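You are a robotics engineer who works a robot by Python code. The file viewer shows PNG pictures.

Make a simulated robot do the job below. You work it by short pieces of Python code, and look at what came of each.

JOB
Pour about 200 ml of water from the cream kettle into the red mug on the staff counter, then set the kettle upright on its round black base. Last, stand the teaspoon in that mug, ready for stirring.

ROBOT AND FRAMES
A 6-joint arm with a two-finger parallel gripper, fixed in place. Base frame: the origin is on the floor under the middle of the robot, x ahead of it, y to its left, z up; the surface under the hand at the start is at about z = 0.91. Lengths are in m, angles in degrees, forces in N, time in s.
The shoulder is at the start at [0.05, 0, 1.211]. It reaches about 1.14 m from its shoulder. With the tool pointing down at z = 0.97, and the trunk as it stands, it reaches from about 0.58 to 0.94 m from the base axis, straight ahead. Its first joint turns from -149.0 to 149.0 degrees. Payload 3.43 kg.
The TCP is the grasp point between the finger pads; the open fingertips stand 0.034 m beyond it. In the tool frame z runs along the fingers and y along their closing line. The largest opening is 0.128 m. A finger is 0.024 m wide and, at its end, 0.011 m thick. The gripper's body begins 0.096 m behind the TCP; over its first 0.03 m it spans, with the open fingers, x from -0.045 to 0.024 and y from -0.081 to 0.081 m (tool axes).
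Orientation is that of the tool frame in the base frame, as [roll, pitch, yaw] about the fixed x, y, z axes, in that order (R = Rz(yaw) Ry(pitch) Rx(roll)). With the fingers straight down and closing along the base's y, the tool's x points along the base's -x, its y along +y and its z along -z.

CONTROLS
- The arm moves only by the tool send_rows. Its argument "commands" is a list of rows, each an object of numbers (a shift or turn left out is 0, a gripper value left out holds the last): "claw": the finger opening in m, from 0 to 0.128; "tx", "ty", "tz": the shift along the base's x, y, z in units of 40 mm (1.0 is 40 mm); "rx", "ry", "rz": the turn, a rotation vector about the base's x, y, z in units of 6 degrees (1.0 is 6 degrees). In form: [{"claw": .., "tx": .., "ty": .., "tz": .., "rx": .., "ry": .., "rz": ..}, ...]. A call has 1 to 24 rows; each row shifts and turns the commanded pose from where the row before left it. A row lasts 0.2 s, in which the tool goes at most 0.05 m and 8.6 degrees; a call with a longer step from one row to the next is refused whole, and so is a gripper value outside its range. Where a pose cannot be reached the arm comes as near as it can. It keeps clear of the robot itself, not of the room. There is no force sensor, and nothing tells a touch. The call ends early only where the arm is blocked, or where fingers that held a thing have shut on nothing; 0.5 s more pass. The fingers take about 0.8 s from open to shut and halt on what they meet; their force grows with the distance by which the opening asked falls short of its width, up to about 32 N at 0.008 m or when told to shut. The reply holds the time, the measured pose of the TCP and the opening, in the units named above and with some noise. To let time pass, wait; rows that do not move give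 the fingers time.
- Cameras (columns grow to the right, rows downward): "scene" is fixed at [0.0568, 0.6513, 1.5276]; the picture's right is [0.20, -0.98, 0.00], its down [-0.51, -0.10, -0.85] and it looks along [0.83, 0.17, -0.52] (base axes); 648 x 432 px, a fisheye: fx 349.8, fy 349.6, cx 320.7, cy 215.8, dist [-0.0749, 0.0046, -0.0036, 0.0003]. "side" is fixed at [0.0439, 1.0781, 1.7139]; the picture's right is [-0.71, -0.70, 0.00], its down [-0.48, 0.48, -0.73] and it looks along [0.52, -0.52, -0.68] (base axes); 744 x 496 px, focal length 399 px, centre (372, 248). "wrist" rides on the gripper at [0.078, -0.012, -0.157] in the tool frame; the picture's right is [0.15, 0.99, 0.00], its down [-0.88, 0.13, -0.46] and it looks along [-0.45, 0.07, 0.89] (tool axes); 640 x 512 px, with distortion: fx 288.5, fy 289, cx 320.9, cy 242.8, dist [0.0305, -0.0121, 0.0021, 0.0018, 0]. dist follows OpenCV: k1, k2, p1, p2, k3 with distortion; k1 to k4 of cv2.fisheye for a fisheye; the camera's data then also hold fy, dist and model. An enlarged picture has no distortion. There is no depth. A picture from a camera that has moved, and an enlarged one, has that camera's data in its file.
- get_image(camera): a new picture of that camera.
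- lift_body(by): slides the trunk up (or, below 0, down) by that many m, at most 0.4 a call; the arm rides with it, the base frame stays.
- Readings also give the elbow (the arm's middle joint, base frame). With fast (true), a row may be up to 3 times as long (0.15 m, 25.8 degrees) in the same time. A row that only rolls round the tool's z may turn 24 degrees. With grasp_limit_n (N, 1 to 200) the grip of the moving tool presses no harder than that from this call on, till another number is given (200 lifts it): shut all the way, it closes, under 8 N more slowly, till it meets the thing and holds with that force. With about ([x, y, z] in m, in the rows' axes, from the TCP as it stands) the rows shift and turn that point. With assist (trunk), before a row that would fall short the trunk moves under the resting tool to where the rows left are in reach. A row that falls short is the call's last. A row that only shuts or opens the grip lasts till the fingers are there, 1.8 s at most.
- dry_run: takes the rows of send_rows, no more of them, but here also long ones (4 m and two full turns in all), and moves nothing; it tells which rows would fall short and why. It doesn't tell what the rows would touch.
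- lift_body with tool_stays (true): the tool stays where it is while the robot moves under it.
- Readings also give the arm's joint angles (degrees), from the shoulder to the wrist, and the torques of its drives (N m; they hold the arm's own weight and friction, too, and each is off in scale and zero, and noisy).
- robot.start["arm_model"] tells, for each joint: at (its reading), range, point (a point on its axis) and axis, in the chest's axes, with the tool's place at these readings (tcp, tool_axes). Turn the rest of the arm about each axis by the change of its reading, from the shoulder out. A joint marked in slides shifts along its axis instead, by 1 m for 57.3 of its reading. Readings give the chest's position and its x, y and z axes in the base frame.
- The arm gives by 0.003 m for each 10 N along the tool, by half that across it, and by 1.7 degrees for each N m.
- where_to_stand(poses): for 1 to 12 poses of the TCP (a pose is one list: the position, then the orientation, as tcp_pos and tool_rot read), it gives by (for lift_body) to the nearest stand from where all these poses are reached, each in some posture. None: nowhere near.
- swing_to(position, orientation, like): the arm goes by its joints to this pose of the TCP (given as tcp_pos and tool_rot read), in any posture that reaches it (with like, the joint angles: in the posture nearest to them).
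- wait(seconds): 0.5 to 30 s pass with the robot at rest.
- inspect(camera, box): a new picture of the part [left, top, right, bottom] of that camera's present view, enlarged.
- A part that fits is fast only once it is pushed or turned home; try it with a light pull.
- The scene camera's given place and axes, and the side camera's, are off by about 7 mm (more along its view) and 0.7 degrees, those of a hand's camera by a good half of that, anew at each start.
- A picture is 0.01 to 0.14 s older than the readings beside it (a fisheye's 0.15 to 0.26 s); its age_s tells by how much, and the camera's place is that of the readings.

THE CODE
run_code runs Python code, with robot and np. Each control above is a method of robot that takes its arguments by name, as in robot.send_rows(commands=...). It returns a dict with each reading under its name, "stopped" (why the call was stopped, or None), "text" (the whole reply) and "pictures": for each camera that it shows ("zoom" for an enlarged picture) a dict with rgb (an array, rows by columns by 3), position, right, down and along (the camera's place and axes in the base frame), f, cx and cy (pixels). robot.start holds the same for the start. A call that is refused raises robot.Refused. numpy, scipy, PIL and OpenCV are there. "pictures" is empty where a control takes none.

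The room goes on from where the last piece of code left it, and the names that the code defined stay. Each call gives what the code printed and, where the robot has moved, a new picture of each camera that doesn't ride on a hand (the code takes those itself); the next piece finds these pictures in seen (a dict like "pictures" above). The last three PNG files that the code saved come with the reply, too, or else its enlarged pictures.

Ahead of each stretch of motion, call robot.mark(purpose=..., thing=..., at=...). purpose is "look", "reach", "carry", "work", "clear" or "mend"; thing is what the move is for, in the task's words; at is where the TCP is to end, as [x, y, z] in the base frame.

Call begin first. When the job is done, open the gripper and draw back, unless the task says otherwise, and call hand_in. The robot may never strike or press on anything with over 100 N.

Request:
begin()

```text
The code runs in /workdir/runs/start0.
clock: 0.0
tcp_pos: [0.8261, 0.0228, 1.1141]
tool_rot: [-180.0, 0.0, 180.0]
grip_width: 0.1278
joint angles: [-1.7, 100.9, 0.0, 15.5, 0.0, -100.9, 1.7]
joint torques: [0.34, 23.63, -0.24, 5.56, 0.01, -0.02, 0.11]
elbow: [0.728, 0.0189, 1.3405]
trunk travel left (down, up): [-0.686, 0.024]
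chest position: [0.0003, -0.0, 1.2114]
chest axes: [[1.0, 0.0, 0.0], [0.0, 1.0, 0.0], [0.0, 0.0, 1.0]]
at 0 s; pictures: scene, side
```

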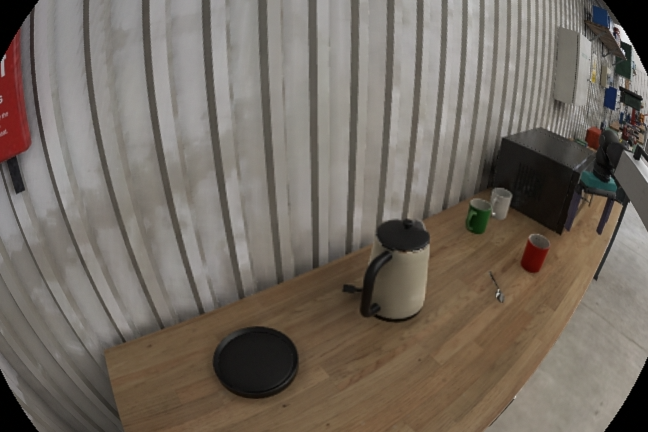

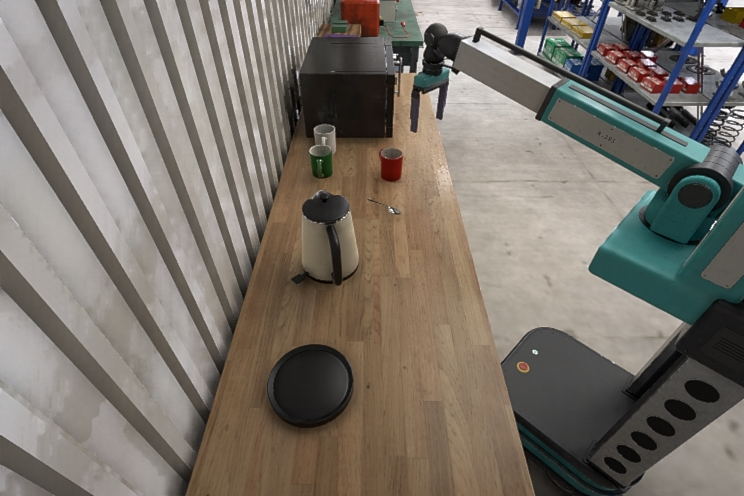

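```python
print(robot.start.keys())
print(robot.start['arm_model'])
for k,v in robot.start['pictures'].items():
    print(k,{a:b for a,b in v.items() if a!='rgb'})
from PIL import Image
r=robot.inspect(camera='side',box=[270,175,390,295]); Image.fromarray(r['pictures']['zoom']['rgb']).save('a.png'); zs1=r['pictures']['zoom']
print({a:b for a,b in zs1.items() if a!='rgb'}, zs1['rgb'].shape)
r=robot.inspect(camera='scene',box=[330,205,450,325]); Image.fromarray(r['pictures']['zoom']['rgb']).save('b.png'); zc1=r['pictures']['zoom']
print({a:b for a,b in zc1.items() if a!='rgb'}, zc1['rgb'].shape)
r=robot.get_image(camera='wrist'); w0=r['pictures']['wrist']; Image.fromarray(w0['rgb']).save('c.png')
print({a:b for a,b in w0.items() if a!='rgb'})
```

```text
dict_keys(['stopped', 'text', 'clock', 'tcp_pos', 'tool_rot', 'grip_width', 'joint angles', 'joint torques', 'elbow', 'trunk travel left (down, up)', 'chest position', 'chest axes', 'pictures', 'arm_model'])
{'at': [-1.7, 100.87, 0.0, 15.49, 0.0, -100.87, 1.71], 'range': [[-147.0, 147.0], [38.0, 138.0], [0.0, 0.0], [0.0, 22.0], [-164.0, 164.0], [-115.0, 115.0], [-172.0, 172.0]], 'point': [[0.05, 0.0, -0.1298], [0.0501, 0.0, 0.0002], [0.4427, 0.0116, 0.0756], [0.7277, 0.0201, 0.1303], [0.7277, 0.0201, 0.1303], [0.8259, 0.023, 0.1492], [0.8259, 0.023, 0.0842]], 'axis': [[0.0, 0.0, -1.0], [0.0296, -0.9996, 0.0], [0.0, 0.0, 0.0], [0.9816, 0.0291, 0.1886], [0.9816, 0.0291, 0.1886], [0.0296, -0.9996, 0.0], [0.0, 0.0, -1.0]], 'slides': [False, False, False, True, False, False, False], 'tcp': [0.8258, 0.023, -0.0968], 'tool_axes': [[-1.0, 0.0003, 0.0], [0.0003, 1.0, 0.0], [0.0, 0.0, -1.0]]}
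scene {'position': array([0.0568, 0.6513, 1.5276]), 'right': array([ 0.1964, -0.9805,  0.    ]), 'down': array([-0.5141, -0.103 , -0.8515]), 'along': array([ 0.8349,  0.1672, -0.5243]), 'f': 349.8, 'cx': 320.7, 'cy': 215.8, 'fy': 349.6, 'dist': array([-0.0749,  0.0046, -0.0036,  0.0003]), 'model': 'fisheye', 'age_s': 0.232}
wrist {'position': array([0.7487, 0.0111, 1.2721]), 'right': array([-1.462e-01,  9.893e-01, -5.000e-04]), 'down': array([0.8807, 0.1304, 0.4554]), 'along': array([ 0.4505,  0.0661, -0.8903]), 'f': 288.5, 'cx': 320.9, 'cy': 242.8, 'fy': 289.0, 'dist': array([ 0.0305, -0.0121,  0.0021,  0.0018,  0.    ]), 'model': 'radial', 'age_s': 0.038}
side {'position': array([0.0439, 1.0781, 1.7139]), 'right': array([-0.71  , -0.7042,  0.    ]), 'down': array([-0.4779,  0.4818, -0.7345]), 'along': array([ 0.5172, -0.5215, -0.6786]), 'f': 399.0, 'cx': 372.0, 'cy': 248.0, 'age_s': 0.05}
{'position': array([0.0439, 1.0781, 1.7139]), 'right': array([-0.71  , -0.7042,  0.    ]), 'down': array([-0.4779,  0.4818, -0.7345]), 'along': array([ 0.5172, -0.5215, -0.6786]), 'f': 1649.2, 'cx': 545.6, 'cy': 301.7, 'age_s': 0.05} (496, 744, 3)
{'position': array([0.0568, 0.6513, 1.5276]), 'right': array([ 0.1964, -0.9805,  0.    ]), 'down': array([-0.5141, -0.103 , -0.8515]), 'along': array([ 0.8349,  0.1672, -0.5243]), 'f': 1690.5, 'cx': -45.5, 'cy': 58.4, 'age_s': 0.232} (648, 648, 3)
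{'position': array([0.7487, 0.0111, 1.2721]), 'right': array([-1.462e-01,  9.893e-01, -5.000e-04]), 'down': array([0.8807, 0.1304, 0.4554]), 'along': array([ 0.4505,  0.0661, -0.8903]), 'f': 288.5, 'cx': 320.9, 'cy': 242.8, 'fy': 289.0, 'dist': array([ 0.0305, -0.0121,  0.0021,  0.0018,  0.    ]), 'model': 'radial', 'age_s': 0.038}
at 0 s; pictures: a.png, b.png, c.png
```

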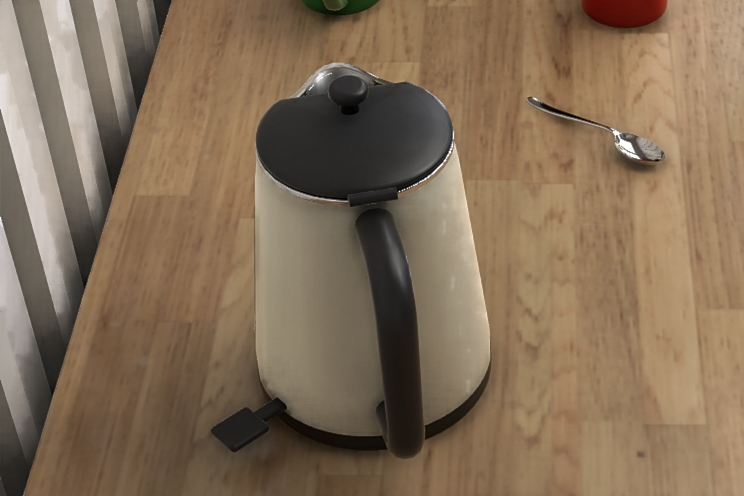

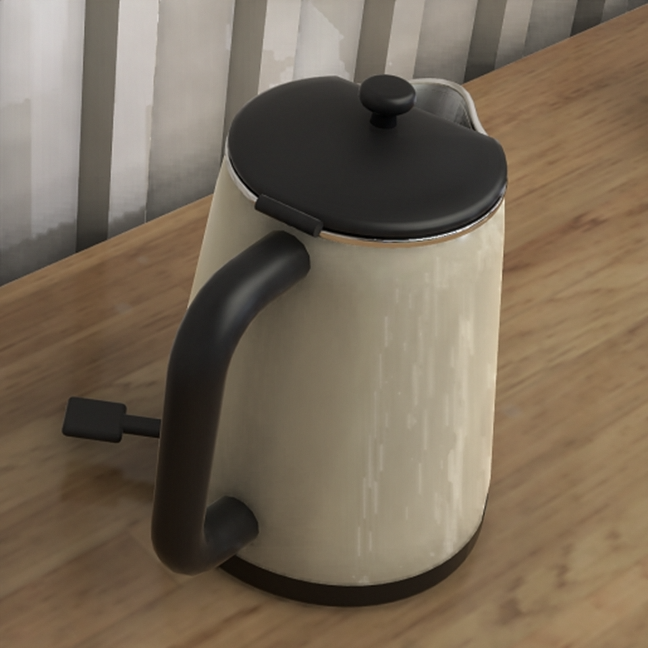

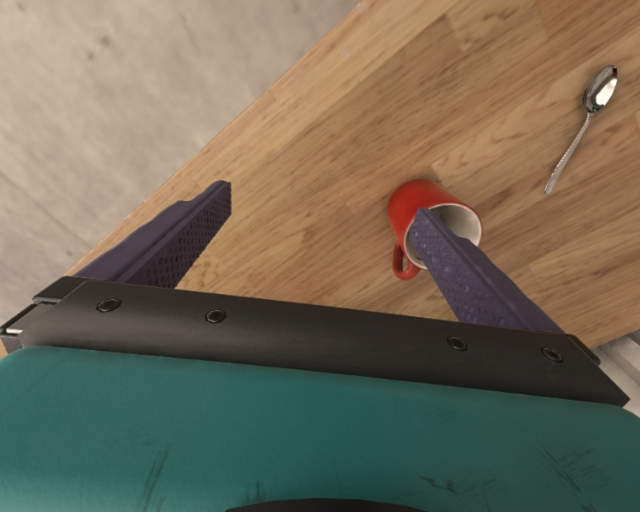

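```python
import cv2
from scipy.spatial.transform import Rotation as Rot
def ray(c,u,v):
    if 'dist' in c and c.get('dist') is not None:
        K=np.array([[c['f'],0,c['cx']],[0,c['fy'],c['cy']],[0,0,1.]])
        p=np.array([[[u,v]]],float)
        if c['model']=='fisheye': x,y=cv2.fisheye.undistortPoints(p,K,np.array(c['dist'],float))[0,0]
        else: x,y=cv2.undistortPoints(p,K,np.array(c['dist'],float))[0,0]
    else:
        x=(u-c['cx'])/c['f']; y=(v-c['cy'])/c['f']
    d=np.array(c['right'])*x+np.array(c['down'])*y+np.array(c['along'])
    return np.array(c['position'],float),d/np.linalg.norm(d)
def onz(c,u,v,z):
    o,d=ray(c,u,v); return o+d*(z-o[2])/d[2]
def tri(*obs):
    A=np.zeros((3,3));b=np.zeros(3)
    rs=[ray(*o) for o in obs]
    for o,d in rs:
        M=np.eye(3)-np.outer(d,d);A+=M;b+=M@o
    p=np.linalg.solve(A,b)
    return p,[round(float(np.linalg.norm(np.cross(p-o,d))),4) for o,d in rs]
def proj(c,P):
    P=np.atleast_2d(np.array(P,float))
    Q=(P-np.array(c['position']))@np.array([c['right'],c['down'],c['along']]).T
    if 'dist' in c and c.get('dist') is not None:
        K=np.array([[c['f'],0,c['cx']],[0,c['fy'],c['cy']],[0,0,1.]])
        if c['model']=='fisheye': return cv2.fisheye.projectPoints(Q[None].copy(),np.zeros(3),np.zeros(3),K,np.array(c['dist'],float))[0].reshape(-1,2)
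        return cv2.projectPoints(Q.copy(),np.zeros(3),np.zeros(3),K,np.array(c['dist'],float))[0].reshape(-1,2)
    return np.c_[c['cx']+c['f']*Q[:,0]/Q[:,2],c['cy']+c['f']*Q[:,1]/Q[:,2]]
def zoom(cam,box,name=None):
    z=robot.inspect(camera=cam,box=[int(b) for b in box])['pictures']['zoom']
    if name: Image.fromarray(z['rgb']).save(name)
    return z
np.set_printoptions(precision=4,suppress=True)
zs2=zoom('side',[340,140,460,220],'a.png')
zc2=zoom('scene',[470,215,570,315],'b.png')
zw2=zoom('wrist',[370,50,640,290],'c.png')
print('knob',tri((zs1,348,88),(zc1,388,92)))
print('hinge L',tri((zs1,349,199),(zc1,257,203)))
print('hinge R',tri((zs1,397,193),(zc1,321,229)))
print('switch',tri((zs1,239,427),(zc1,95,416)))
print('spout',tri((zs1,335,64),(zc1,458,84)))
```

```text
knob (array([0.6964, 0.5872, 1.1361]), [0.0037, 0.0037])
hinge L (array([0.6377, 0.638 , 1.1129]), [0.0045, 0.0045])
hinge R (array([0.6264, 0.612 , 1.1104]), [0.0032, 0.0032])
switch (array([0.69  , 0.7044, 0.9329]), [0.0045, 0.0045])
spout (array([0.7564, 0.5506, 1.1069]), [0.0033, 0.0033])
at 0 s; pictures: a.png, b.png, c.png
```

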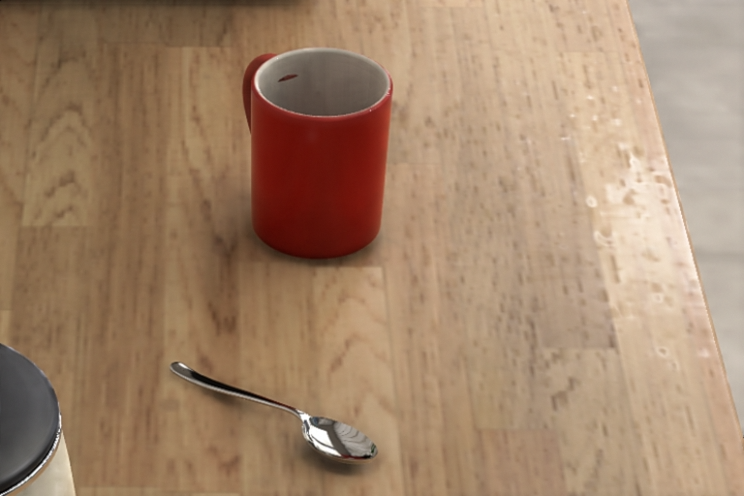

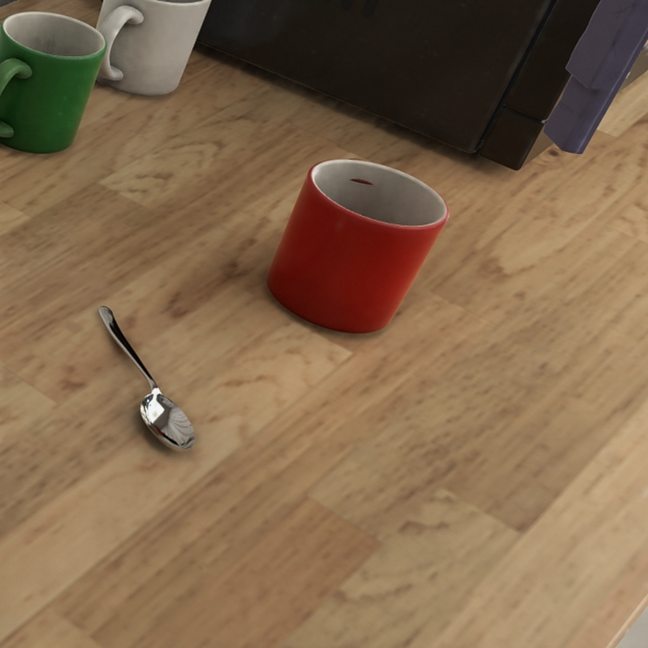

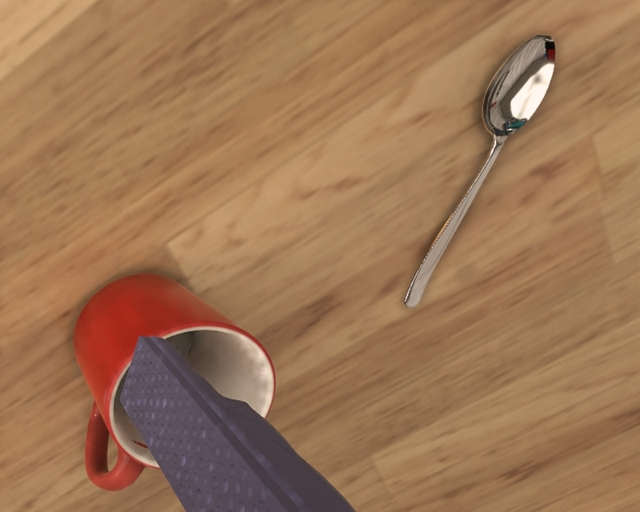

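```python
print('spoon end',tri((zs2,173,365),(zc2,102,307),(zw2,411,305)))
print('spoon tip',tri((zs2,377,454),(zc2,189,447),(zw2,547,36)))
print('spoon neck',tri((zs2,302,415),(zc2,156,390),(zw2,500,139)))
print('plank corner',tri((zs2,383,267),(zc2,353,352),(zw2,166,243)))
zs3=zoom('side',[245,335,385,435],'a.png')
zs4=zoom('side',[370,15,520,140],'b.png')
zc3=zoom('scene',[200,310,310,410],'c.png')
```

```text
spoon end (array([0.8213, 0.3074, 0.9214]), [0.0063, 0.0015, 0.0052])
spoon tip (array([0.6851, 0.2952, 0.9314]), [0.0046, 0.002, 0.0028])
spoon neck (array([0.7316, 0.3   , 0.9319]), [0.0067, 0.0017, 0.0053])
plank corner (array([0.8069, 0.1535, 0.9207]), [0.0047, 0.0011, 0.0041])
at 0 s; pictures: a.png, b.png, c.png
```

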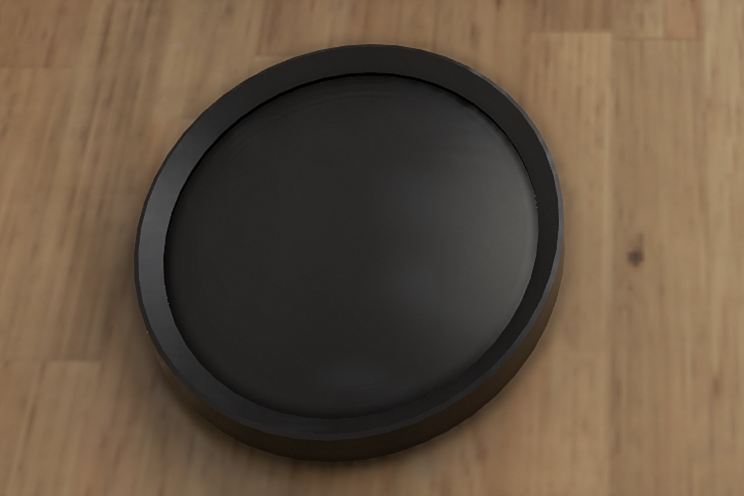

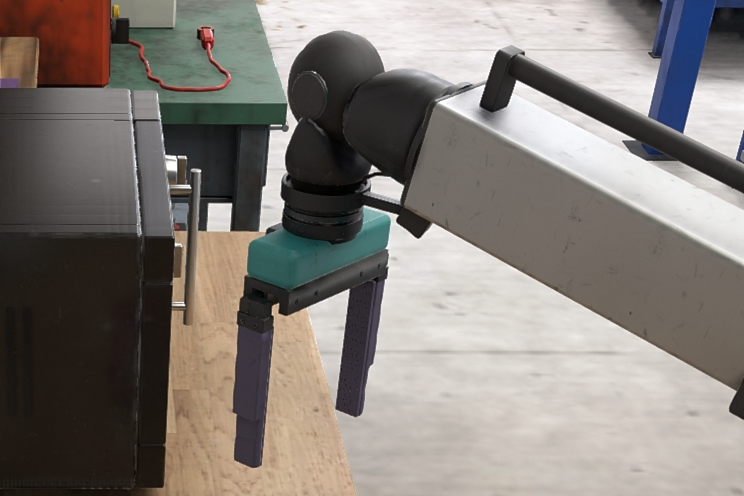

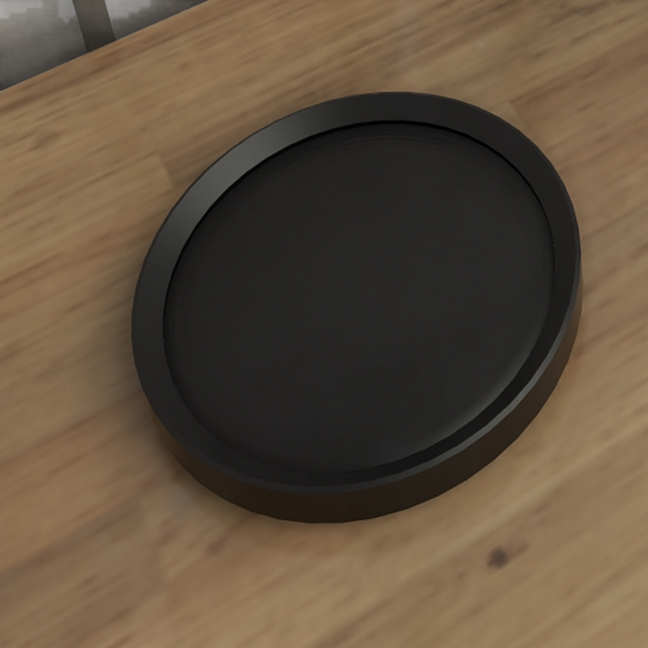

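```python
C0={k:{a:b for a,b in v.items()} for k,v in robot.start['pictures'].items()}
def ortho(c,ctr,half,res,z):
    n=int(2*half/res)
    xs=ctr[0]+(np.arange(n)-n/2)*res; ys=ctr[1]+(np.arange(n)-n/2)*res
    X,Y=np.meshgrid(xs,ys)
    P=np.c_[X.ravel(),Y.ravel(),np.full(X.size,z)]
    uv=proj(c,P).astype(np.float32)
    im=cv2.remap(c['rgb'],uv[:,0].reshape(n,n),uv[:,1].reshape(n,n),cv2.INTER_LINEAR,borderValue=0)
    return im,xs,ys
def zoom_at(cam,P,rad,name=None,c=None):
    c=c or (C0[cam] if cam!='wrist' else robot.get_image(camera='wrist')['pictures']['wrist'])
    P=np.array(P,float)
    pts=np.array([P+[a,b,0] for a in(-rad,rad) for b in(-rad,rad)])
    uv=proj(c,pts);H,W=c['rgb'].shape[:2]
    box=[max(0,uv[:,0].min()),max(0,uv[:,1].min()),min(W,uv[:,0].max()),min(H,uv[:,1].max())]
    return zoom(cam,box,name)
ims=[]
for cam in ['side','scene','wrist']:
    im,xs,ys=ortho(C0[cam],(0.7,0.45),0.6,0.002,0.915); ims.append(im[::-1])
Image.fromarray(np.hstack(ims)).save('a.png')
ims=[]
for cam in ['side','scene','wrist']:
    z=zoom_at(cam,(0.72,0.22,0.915),0.12)
    im,xs,ys=ortho(z,(0.72,0.22),0.12,0.0005,0.915); ims.append(im[::-1])
Image.fromarray(np.hstack(ims)).save('b.png')
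```

```text
at 0 s; pictures: a.png, b.png
```

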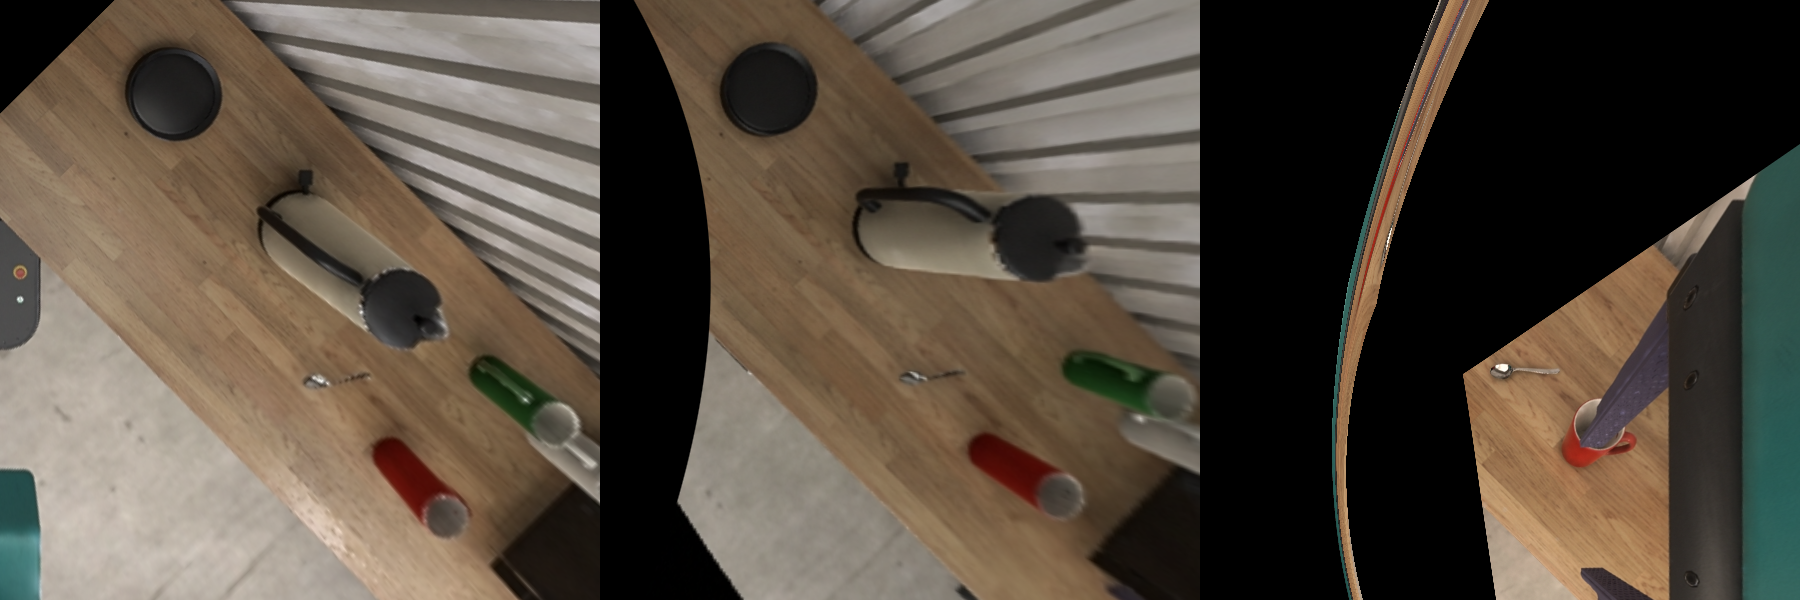

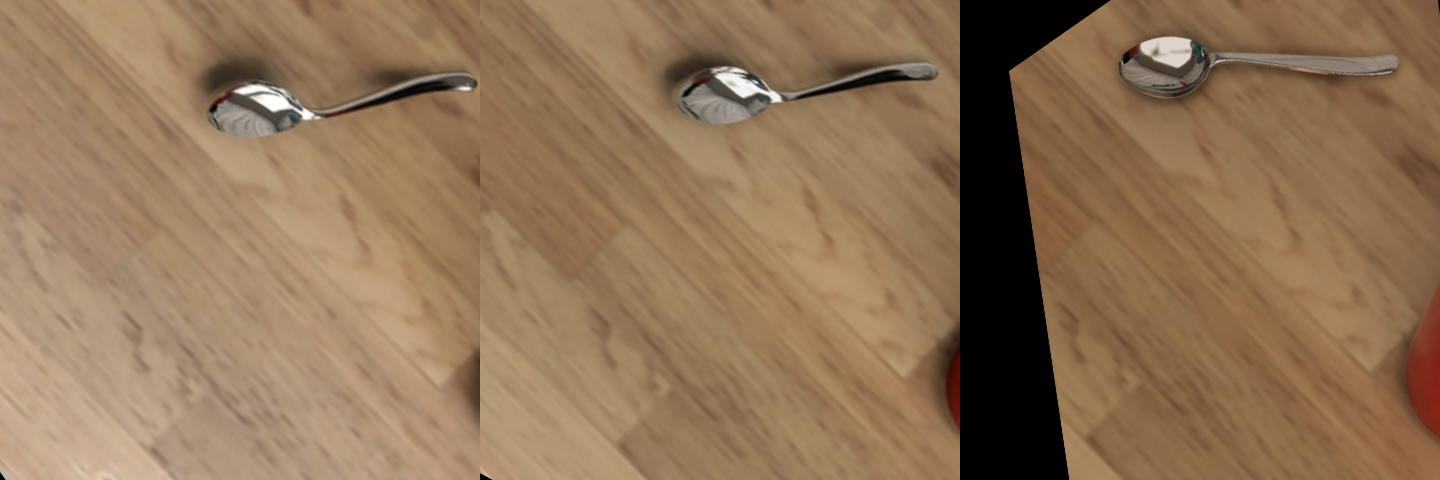

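```python
def hp(im):
    g=cv2.cvtColor(im,cv2.COLOR_RGB2GRAY).astype(np.float32)
    g=np.log(g+10)
    return cv2.GaussianBlur(g,(0,0),1.5)-cv2.GaussianBlur(g,(0,0),10)
def woodmask(im):
    h=cv2.cvtColor(im,cv2.COLOR_RGB2HSV)
    return (h[...,0]>8)&(h[...,0]<22)&(h[...,1]>60)&(h[...,2]>60)
def match_tile(ca,cb,ctr,z=0.915,half=0.09,res=0.0005,pw=50,sr=56,step=55):
    ia,xs,ys=ortho(ca,ctr,half,res,z); ib,_,_=ortho(cb,ctr,half,res,z)
    A=hp(ia);B=hp(ib);ma=woodmask(ia);mb=woodmask(ib);n=len(xs);out=[]
    for i in range(pw+sr,n-pw-sr,step):
        for j in range(pw+sr,n-pw-sr,step):
            if ma[i-pw:i+pw+1,j-pw:j+pw+1].mean()<0.99: continue
            Rm=cv2.matchTemplate(B[i-pw-sr:i+pw+sr+1,j-pw-sr:j+pw+sr+1],A[i-pw:i+pw+1,j-pw:j+pw+1],cv2.TM_CCOEFF_NORMED)
            _,mx,_,(a,b)=cv2.minMaxLoc(Rm)
            if mx<0.75 or a in(0,2*sr) or b in (0,2*sr): continue
            if mb[i+b-sr-pw:i+b-sr+pw+1,j+a-sr-pw:j+a-sr+pw+1].mean()<0.99: continue
            pa=np.array([xs[j],ys[i],z]);pb=pa+[(a-sr)*res,(b-sr)*res,0]
            out.append((pa,pb,mx))
    return out
M=[]
for x in np.arange(0.2,1.1,0.09):
    for y in np.arange(-0.1,1.1,0.09):
        s=(x+y)/np.sqrt(2)
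        if not(0.55<s<1.08): continue
        zz={}
        for cam in ['side','scene','wrist']:
            c=C0[cam];uv=proj(c,(x,y,0.915))[0];H,W=c['rgb'].shape[:2]
            if cam=='wrist' and (y>0.42 or x>0.98): continue
            if 15<uv[0]<W-15 and 15<uv[1]<H-15:
                try: zz[cam]=zoom_at(cam,(x,y,0.915),0.09,c=c)
                except Exception as e: print(e)
        for a,b in [('side','scene'),('side','wrist'),('scene','wrist')]:
            if a in zz and b in zz:
                for pa,pb,mx in match_tile(zz[a],zz[b],(x,y)):
                    M.append((a,b,pa,pb,mx))
from collections import Counter
print(Counter((m[0],m[1]) for m in M))
tcp0=np.array(robot.start['tcp_pos'])
ims=[]
zf={}
def Rof(r): return Rot.from_euler('xyz',r,degrees=True).as_matrix()
R0=Rof(robot.start['tool_rot'])
tips=np.array([[sx*0.012,sy*yy,0.034] for sy in(1,-1) for yy in (0.0639,0.0749) for sx in (1,-1)])
for cam,box,nm in [('side',[400,95,460,140],'a.png'),('scene',[555,190,620,245],'b.png'),('wrist',[170,140,470,280],'c.png')]:
    z=zoom(cam,box); zf[cam]=z; im=z['rgb'].copy()
    uv=proj(z,tcp0+tips@R0.T); print(cam,uv.round(1).tolist())
    for u in uv: cv2.circle(im,(int(round(u[0])),int(round(u[1]))),2,(0,255,0),-1)
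    Image.fromarray(im).save(nm)
```

```text
Counter({('side', 'scene'): 324, ('scene', 'wrist'): 75, ('side', 'wrist'): 46})
side [[227.2, 443.6], [167.5, 417.9], [203.9, 455.7], [144.2, 429.7], [484.2, 310.5], [425.0, 287.1], [505.2, 299.7], [446.1, 276.4]]
scene [[106.6, 403.7], [82.8, 379.7], [84.1, 401.5], [60.9, 377.5], [375.8, 430.8], [344.4, 405.4], [399.7, 433.2], [367.6, 407.6]]
wrist [[519.8, 265.8], [499.9, 329.4], [551.9, 270.3], [530.4, 333.5], [130.4, 210.8], [129.9, 279.8], [95.3, 205.8], [96.7, 275.4]]
at 0 s; pictures: a.png, b.png, c.png
```

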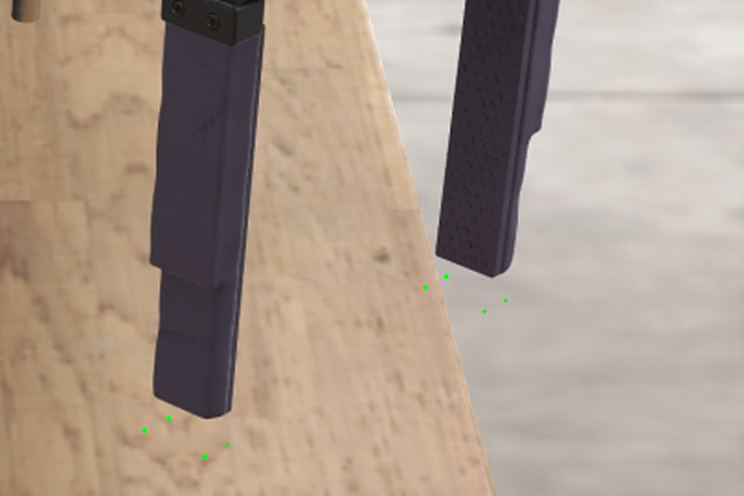

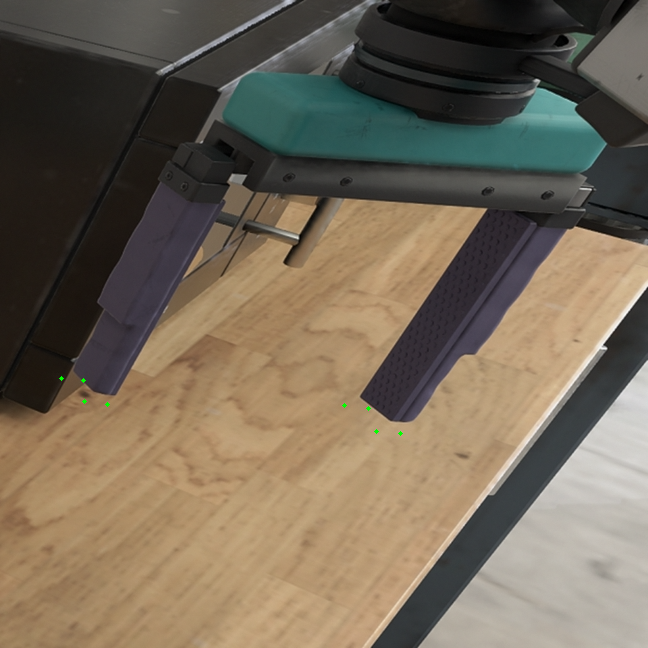

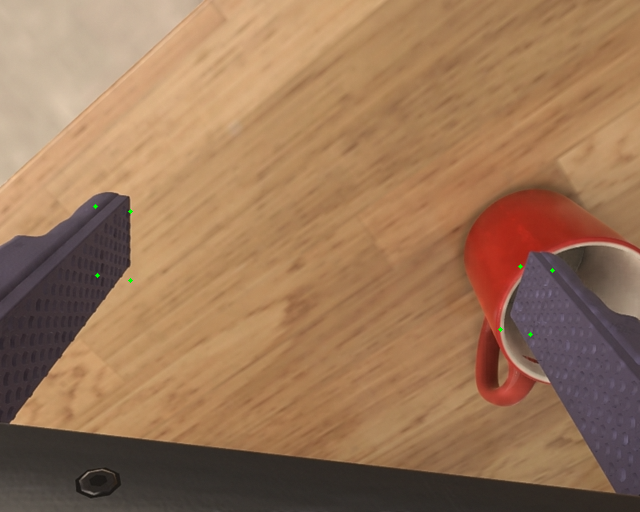

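```python
from scipy.optimize import least_squares
names=['side','scene','wrist']
def unit(v): v=np.array(v,float); return v/np.linalg.norm(v,axis=-1,keepdims=True)
# an observation: (cam, origin, dir, Rtool)
def ob(cam,c,u,v,Rt=None):
    o,d=ray(c,u,v); return (cam,o,d,R0 if Rt is None else Rt)
def obp(cam,c,p,Rt=None):
    o=np.array(c['position'],float); return (cam,o,unit(p-o),R0 if Rt is None else Rt)
PL=[(obp(a,C0[a],pa),obp(b,C0[b],pb)) for a,b,pa,pb,mx in M]
T=tcp0+tips@R0.T
KN=[(ob('side',zf['side'],232,410),T[0]),(ob('side',zf['side'],493,277),T[4]),(ob('side',zf['side'],436,255),T[5]),
(ob('scene',zf['scene'],116,393),T[0]),(ob('scene',zf['scene'],390,420),T[4]),(ob('scene',zf['scene'],360,397),T[5]),
(ob('wrist',zf['wrist'],530,252),T[0]),(ob('wrist',zf['wrist'],510,315),T[1]),(ob('wrist',zf['wrist'],130,196),T[4]),(ob('wrist',zf['wrist'],130,265),T[5])]
FR=[(ob('side',zs1,349,199),ob('scene',zc1,257,203)),(ob('side',zs1,397,193),ob('scene',zc1,321,229)),(ob('side',zs1,348,90),ob('scene',zc1,388,94))]
def corr(x,o):
    i=names.index(o[0]);t=x[6*i:6*i+3];r=x[6*i+3:6*i+6]
    if o[0]=='wrist': t=o[3]@t; r=o[3]@r
    d=o[2]; d=d+np.cross(r,d)+0.5*np.cross(r,np.cross(r,d))
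    return o[1]+t,d
def pack(obs):
    return (np.array([names.index(o[0]) for o in obs]),np.array([o[1] for o in obs]),np.array([o[2] for o in obs]),np.array([o[3] if o[0]=='wrist' else np.eye(3) for o in obs]))
def corrv(x,pk):
    X=x[:18].reshape(3,6)[pk[0]]
    t=np.einsum('nij,nj->ni',pk[3],X[:,:3]);r=np.einsum('nij,nj->ni',pk[3],X[:,3:])
    return pk[1]+t,Rot.from_rotvec(r).apply(pk[2])
def solveBA():
    pa=pack([p[0] for p in PL]);pb=pack([p[1] for p in PL]);pk=pack([k[0] for k in KN]);KP=np.array([k[1] for k in KN])
    fa=pack([p[0] for p in FR]);fb=pack([p[1] for p in FR])
    def res(x,parts=False):
        z=x[18]
        o,d=corrv(x,pa);A=o+d*((z-o[:,2])/d[:,2])[:,None]
        o,d=corrv(x,pb);B=o+d*((z-o[:,2])/d[:,2])[:,None]
        r1=(A-B)[:,:2].ravel()
        o,d=corrv(x,pk);r2=np.cross(KP-o,d).ravel()
        o,d=corrv(x,fa);o2,d2=corrv(x,fb);r3=np.sum((o-o2)*unit(np.cross(d,d2)),1)
        sg=np.array(([0.007]*3+[np.radians(0.6)]*3)*2+[0.004]*3+[np.radians(0.35)]*3)
        if parts: return r1,r2,r3
        return np.r_[r1/0.001,r2/0.0007,r3/0.001,x[:18]/sg,(z-0.91)/0.01]
    s=least_squares(res,np.r_[np.zeros(18),0.912],loss='soft_l1',f_scale=2)
    r1,r2,r3=res(s.x,True)
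    print('rms',np.std(r1),np.median(abs(r1)),np.std(r2),r3)
    X=s.x[:18].reshape(3,6);print(X[:,:3],np.degrees(X[:,3:]),s.x[18])
    cov=np.linalg.inv(s.jac.T@s.jac);print('sd',np.sqrt(np.diag(cov)))
    return s.x
XB=solveBA()
def fix(c,cam,Rt=None):
    i=names.index(cam);t=XB[6*i:6*i+3];r=XB[6*i+3:6*i+6]
    if cam=='wrist':
        if Rt is None:
            # tool axes from the camera's given axes
            Aw=np.array([c['right'],c['down'],c['along']]).T; A0=np.array([C0['wrist'][k] for k in('right','down','along')]).T
            Rt=Aw@np.linalg.inv(A0)@R0
        t=Rt@t;r=Rt@r
    c=dict(c);c['position']=np.array(c['position'])+t
    for k in('right','down','along'): c[k]=Rot.from_rotvec(r).apply(np.array(c[k],float))
    return c
```

```text
rms 0.0002951012954931375 0.0001660288161933754 0.0004067382545882599 [ 0.0015 -0.0006 -0.0003]
[[-0.001  -0.0053 -0.0059]
 [ 0.0014 -0.005  -0.0052]
 [-0.0058  0.0001  0.0018]] [[-0.0342  0.4908  0.4176]
 [ 0.4298 -0.0855  0.1306]
 [ 0.1903 -0.0896  0.1501]] 0.9097006629224466
sd [0.0039 0.0038 0.0026 0.0009 0.0009 0.0026 0.0031 0.0028 0.0016 0.0009
 0.0008 0.0027 0.0007 0.0006 0.0007 0.0017 0.0024 0.0027 0.0008]
at 0 s; pictures: none, as the robot has not moved
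```

```python
def Z(cam,box,name=None): return fix(zoom(cam,box,name),cam)
S1,C1=fix(zs1,'side'),fix(zc1,'scene');S2,C2,W2=fix(zs2,'side'),fix(zc2,'scene'),fix(zw2,'wrist');S3,C3=fix(zs3,'side'),fix(zc3,'scene')
print('knob',tri((S1,348,90),(C1,388,94)))
print('hinge L',tri((S1,349,199),(C1,257,203)))
print('hinge R',tri((S1,397,193),(C1,321,229)))
print('switch',tri((S1,239,427),(C1,95,416)))
print('spout',tri((S1,335,64),(C1,458,84)))
print('spoon end',tri((S2,173,365),(C2,102,307),(W2,411,305)))
print('spoon tip',tri((S2,377,454),(C2,189,447),(W2,547,36)))
print('spoon neck',tri((S2,302,415),(C2,156,390),(W2,500,139)))
def fitcircle(obs,x0,zfix=None):
    def res(x):
        z=x[2] if zfix is None else zfix
        return [np.hypot(*(onz(c,u,v,z)[:2]-x[:2]))-x[3] for c,pts in obs for u,v in pts]
    s=least_squares(res,x0)
    if zfix is not None: s.x[2]=zfix
    return s.x,np.std(s.fun)
print('mug rim',fitcircle([(S2,[(253,82),(393,86),(320,47),(322,118),(275,56),(370,111)]),(C2,[(309,176),(449,213),(345,159),(412,228),(350,213),(410,176)]),(W2,[(276,380),(205,323),(108,418),(250,337),(140,463)])],[0.87,0.13,1.0,0.04]))
print('kettle rim',fitcircle([(S1,[(255,147),(455,132),(330,204),(285,187),(430,180)]),(C1,[(223,152),(508,185),(385,246),(470,227),(240,187),(330,238)])],[0.69,0.59,1.11,0.06]))
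print('kettle bottom',fitcircle([(S1,[(360,449),(300,433),(450,425),(480,393),(325,443)]),(C1,[(345,606),(260,589),(430,588),(475,541),(300,602)])],[0.69,0.59,0.91,0.08]))
print('kettle band',fitcircle([(S1,[(360,436),(300,421),(450,411),(483,378),(325,431)]),(C1,[(345,586),(260,566),(430,569),(475,528),(300,580)])],[0.69,0.59,0.92,0.08]))
print('base rim',fitcircle([(S3,[(135,265),(365,44),(564,220),(330,439),(200,115),(500,92),(480,380),(190,383)]),(C3,[(132,325),(395,92),(581,255),(320,492),(200,180),(500,416),(180,440),(520,137)])],[0.44,0.87,0.93,0.09]))
print('base inner',fitcircle([(S3,[(164,262),(365,73),(538,225),(230,125),(490,116)]),(C3,[(163,320),(395,121),(555,250),(230,188),(510,160)])],[0.44,0.87,0.93,0.08]))
ks=Z('side',[300,183,360,223],'a.png'); kc=Z('scene',[372,208,436,272],'b.png'); ms=Z('side',[370,143,415,185],'c.png')
```

```text
knob (array([0.6919, 0.5882, 1.1302]), [0.0001, 0.0001])
hinge L (array([0.6328, 0.6386, 1.1092]), [0.0008, 0.0008])
hinge R (array([0.6215, 0.6128, 1.1068]), [0.0003, 0.0003])
switch (array([0.6817, 0.7058, 0.9327]), [0.0001, 0.0001])
spout (array([0.751 , 0.5524, 1.1025]), [0.0005, 0.0005])
spoon end (array([0.8251, 0.3081, 0.9121]), [0.0003, 0.0004, 0.0002])
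spoon tip (array([0.6876, 0.2962, 0.923 ]), [0.0012, 0.0014, 0.0017])
spoon neck (array([0.7345, 0.3009, 0.9232]), [0.0009, 0.0003, 0.0007])
mug rim (array([0.8662, 0.1506, 1.0045, 0.039 ]), np.float64(0.0004341254333200534))
kettle rim (array([0.6785, 0.5956, 1.1041, 0.0595]), np.float64(0.0007147479569199288))
kettle bottom (array([0.6821, 0.5937, 0.9085, 0.0764]), np.float64(0.0003127231633632989))
kettle band (array([0.6801, 0.5955, 0.9264, 0.0781]), np.float64(0.00037089961001445963))
base rim (array([0.4295, 0.8629, 0.9316, 0.0892]), np.float64(0.0007966410537054353))
base inner (array([0.4298, 0.8628, 0.9245, 0.0792]), np.float64(0.00029110265011578397))
at 0 s; pictures: a.png, b.png, c.png
```

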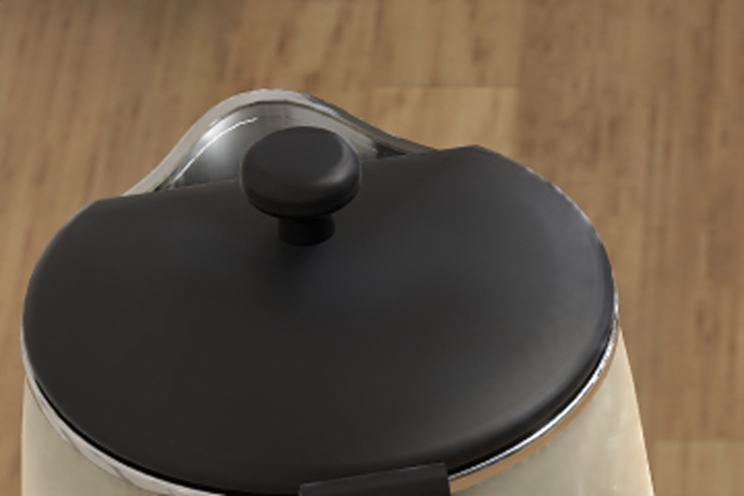

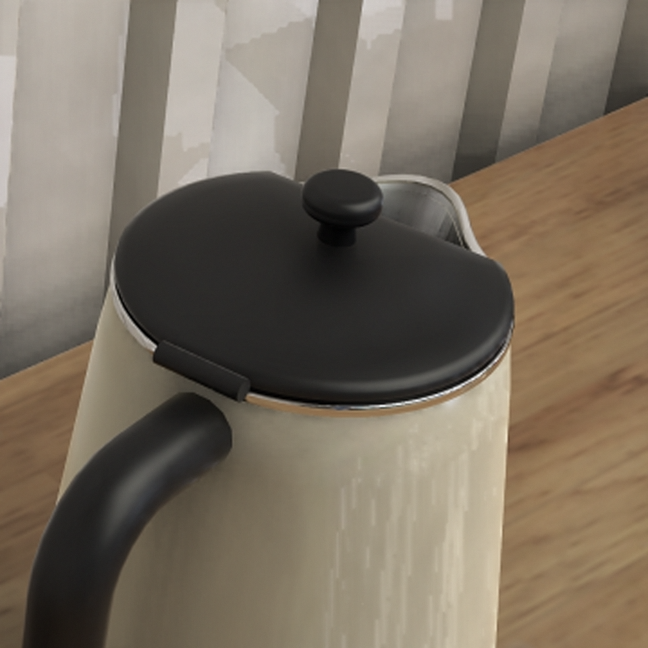

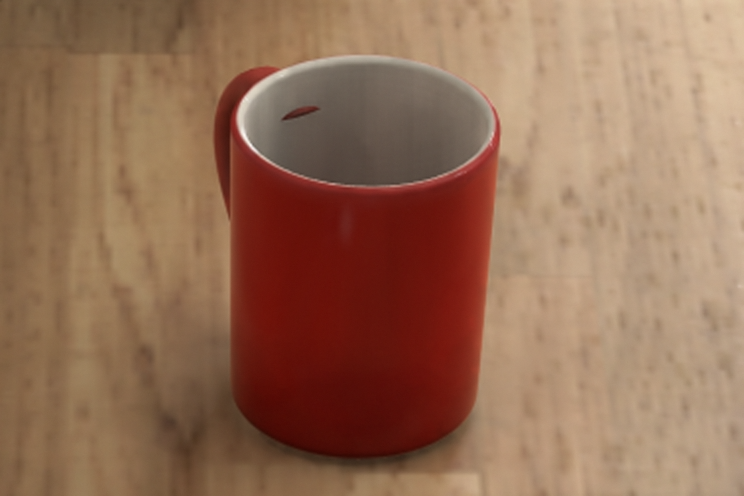

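```python
kb=fitcircle([(S1,[(360,449),(300,433),(450,425),(480,393),(325,443)]),(C1,[(345,606),(260,589),(430,588),(475,541),(300,602)])],[0.69,0.59,0.91,0.08],zfix=0.911);print(kb)
print('lid corner L',tri((ks,95,199),(kc,275,172)),'R',tri((ks,476,145),(kc,493,260)))
print('hinge',tri((ks,299,492),(kc,155,353)),tri((ks,447,473),(kc,244,390)))
K0=np.array([0.680,0.595,0.91]); ang=np.radians(-30.5)
sd=np.array([np.cos(ang),np.sin(ang),0]); nd=np.array([-sd[1],sd[0],0]); up=np.array([0,0,1.])
def planeview(c,O,e1,e2,r1,r2,res=0.0004,grid=0.02):
    a=np.arange(r1[0],r1[1],res);b=np.arange(r2[1],r2[0],-res)
    A,B=np.meshgrid(a,b);P=O+A.reshape(-1,1)*e1+B.reshape(-1,1)*e2
    uv=proj(c,P).astype(np.float32)
    im=cv2.remap(c['rgb'],uv[:,0].reshape(A.shape),uv[:,1].reshape(A.shape),cv2.INTER_LINEAR).copy()
    if grid:
        for g in np.arange(np.ceil(r1[0]/grid-1e-6)*grid,r1[1],grid):
            x=int(round((g-r1[0])/res));cv2.line(im,(x,0),(x,im.shape[0]),(0,200,0),1);cv2.putText(im,'%d'%round(g*1000),(x+2,12),0,0.4,(255,255,0))
        for g in np.arange(np.ceil(r2[0]/grid-1e-6)*grid,r2[1],grid):
            y=int(round((r2[1]-g)/res));cv2.line(im,(0,y),(im.shape[1],y),(0,200,0),1);cv2.putText(im,'%d'%round(g*1000),(2,y-2),0,0.4,(255,255,0))
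    return im
Image.fromarray(planeview(C1,K0,sd,up,(-0.16,0.12),(-0.01,0.25))).save('a.png')
def onplane(c,u,v,O,n):
    o,d=ray(c,u,v);return o+d*((O-o)@n)/(d@n)
for (u,v) in [(285,255),(245,282),(213,325),(196,380),(187,450),(180,520),(186,555),(215,540),(238,520)]:
    p=onplane(C1,u,v,K0,nd);print(((p-K0)@sd).round(4),(p[2]-0.91).round(4),proj(S1,p)[0].round(0))
hs=Z('side',[310,215,360,292],'b.png');hc=Z('scene',[345,245,415,322],'c.png')
```

```text
(array([0.6808, 0.5945, 0.911 , 0.077 ]), np.float64(0.00040591484117852007))
lid corner L (array([0.7378, 0.6062, 1.1087]), [0.0002, 0.0002]) R (array([0.6931, 0.542 , 1.1128]), [0.0, 0.0])
hinge (array([0.6337, 0.6387, 1.1093]), [0.0014, 0.0014]) (array([0.6202, 0.6136, 1.1087]), [0.0005, 0.0005])
-0.0597 0.1766 [375. 224.]
-0.0899 0.1807 [383. 252.]
-0.1113 0.1719 [391. 288.]
-0.1203 0.1491 [396. 328.]
-0.1224 0.1124 [400. 376.]
-0.123 0.0724 [404. 423.]
-0.1157 0.0452 [404. 445.]
-0.0924 0.0355 [398. 429.]
-0.0739 0.0334 [393. 410.]
at 0 s; pictures: a.png, b.png, c.png
```

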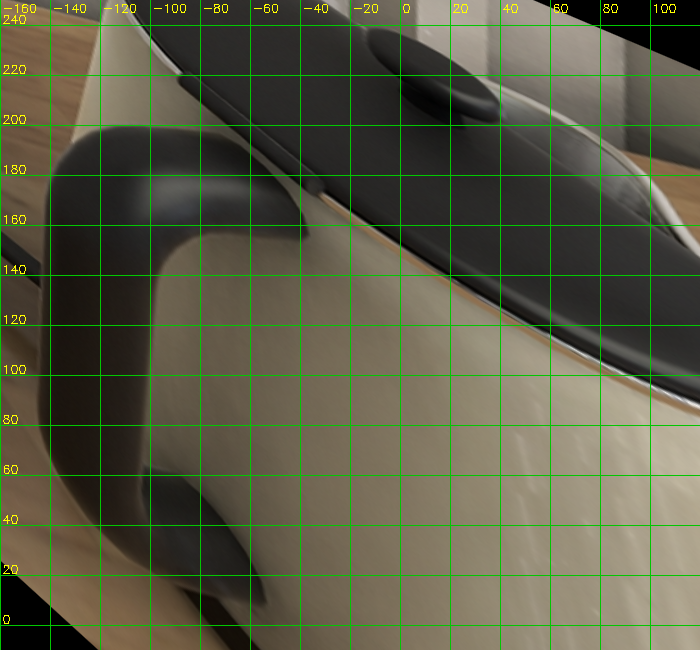

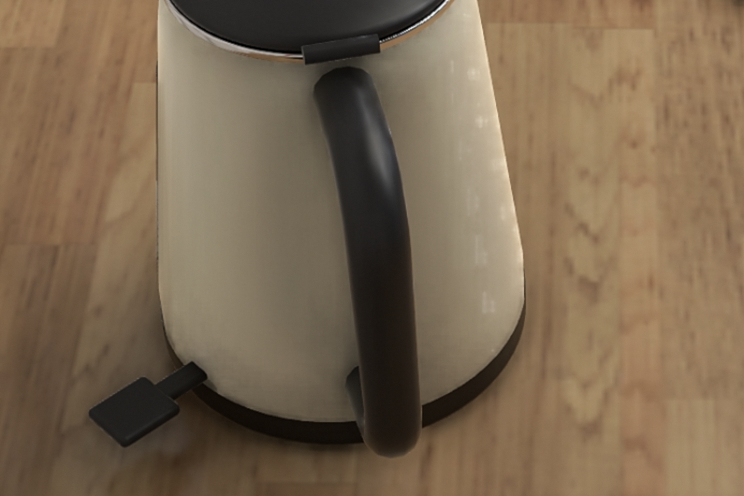

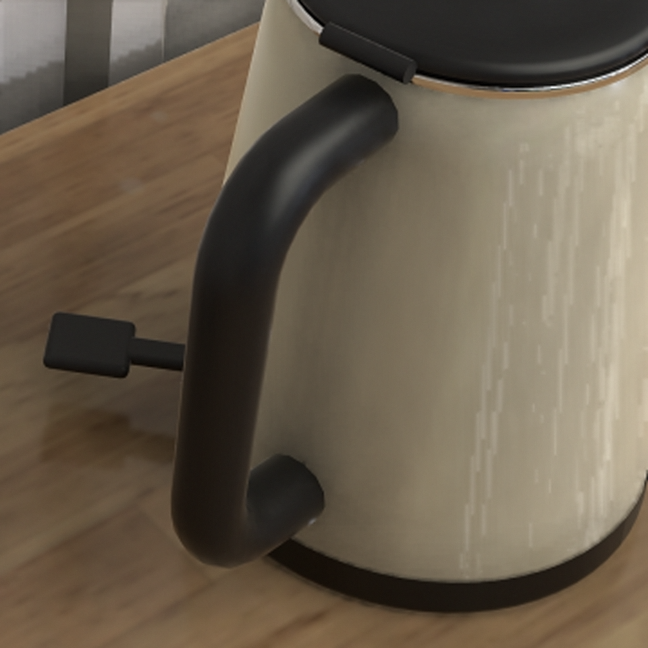

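```python
K0=np.array([0.6803,0.5949,0.91])
def circ(r,h,n=120,cx=0): 
    a=np.linspace(0,2*np.pi,n);return np.c_[cx+r*np.cos(a),r*np.sin(a),np.full(n,h)]
def draw(c,curves,name=None,col=(0,255,0),im=None,dots=False):
    im=c['rgb'].copy() if im is None else im
    for P in curves:
        uv=proj(c,P)
        if dots or len(uv)==1:
            for u in uv: cv2.circle(im,tuple(int(round(a*16)) for a in u),16,col,-1,cv2.LINE_AA,4)
        else: cv2.polylines(im,[np.round(uv*16).astype(np.int32)],False,col,1,cv2.LINE_AA,4)
    if name: Image.fromarray(im).save(name)
    return im
RK0=np.array([sd,nd,up]).T
Rb=lambda h: 0.078+(0.0595-0.078)*(h-0.016)/(0.194-0.016)
cur=[K0+circ(Rb(h),h)@RK0.T for h in (0.016,0.05,0.08,0.11,0.14,0.17,0.194)]
draw(S1,cur,'a.png');draw(C1,cur,'b.png')
gs=Z('side',[295,115,355,185],'c.png')
for nm,(u,v) in {'green':(320.5,151),'white':(324.5,129.5)}.items(): print(nm,onz(fix(C0['side'],'side'),u,v,1.0))
Sfull=fix(C0['side'],'side')
for nm,(u,v) in {'mw front':(393,138),'mw back':(305,138),'wall1':(270,220),'wall2':(205,430),'edge1':(452,185),'edge2':(520,440)}.items():
    p=onz(Sfull,u,v,0.91);print(nm,p,(p[0]+p[1])/2**.5)
al=np.radians(25)
# tool in kettle frame
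zt=np.array([np.sin(al),0,-np.cos(al)]);xt=-np.array([np.cos(al),0,np.sin(al)]);RKT=np.array([xt,np.cross(zt,xt),zt]).T
pKT=np.array([-0.075,0,0.069])-0.034*zt+0.012*xt
print(pKT)
def eul(R): return Rot.from_matrix(R).as_euler('xyz',degrees=True)
def RK(head,tilt): return Rot.from_euler('yz',[tilt,head],degrees=True).as_matrix()
LIP=np.array([0.083,0,0.193])
poses=[(K0+RK0@pKT,RK0@RKT)]
for t in (20,50,85):
    R=RK(-90,t);poses.append((np.array([0.866,0.165,1.05 if t>30 else 1.12])+R@(pKT-LIP),R@RKT))
R=RK(-2,0);poses.append((np.array([0.4297,0.8628,0.925])+R@pKT,R@RKT))
print(robot.where_to_stand(poses=[list(map(float,np.r_[p,eul(R)])) for p,R in poses])['text'])
```

```text
green [1.0571 0.3132 1.    ]
white [1.172  0.1992 1.    ]
mw front [ 1.0592 -0.0675  0.91  ] 0.7012703198980695
mw back [1.3134 0.1947 0.91  ] 1.066404908048849
wall1 [0.9625 0.606  0.91  ] 1.1091122567250369
wall2 [0.5033 1.0703 0.91  ] 1.1126623718845075
edge1 [0.6785 0.0354 0.91  ] 0.5048275483908155
edge2 [0.0576 0.6465 0.91  ] 0.4978503236416988
[-0.1002  0.      0.0947]
by: None
at 0 s; pictures: scene, side, a.png, b.png, c.png
```

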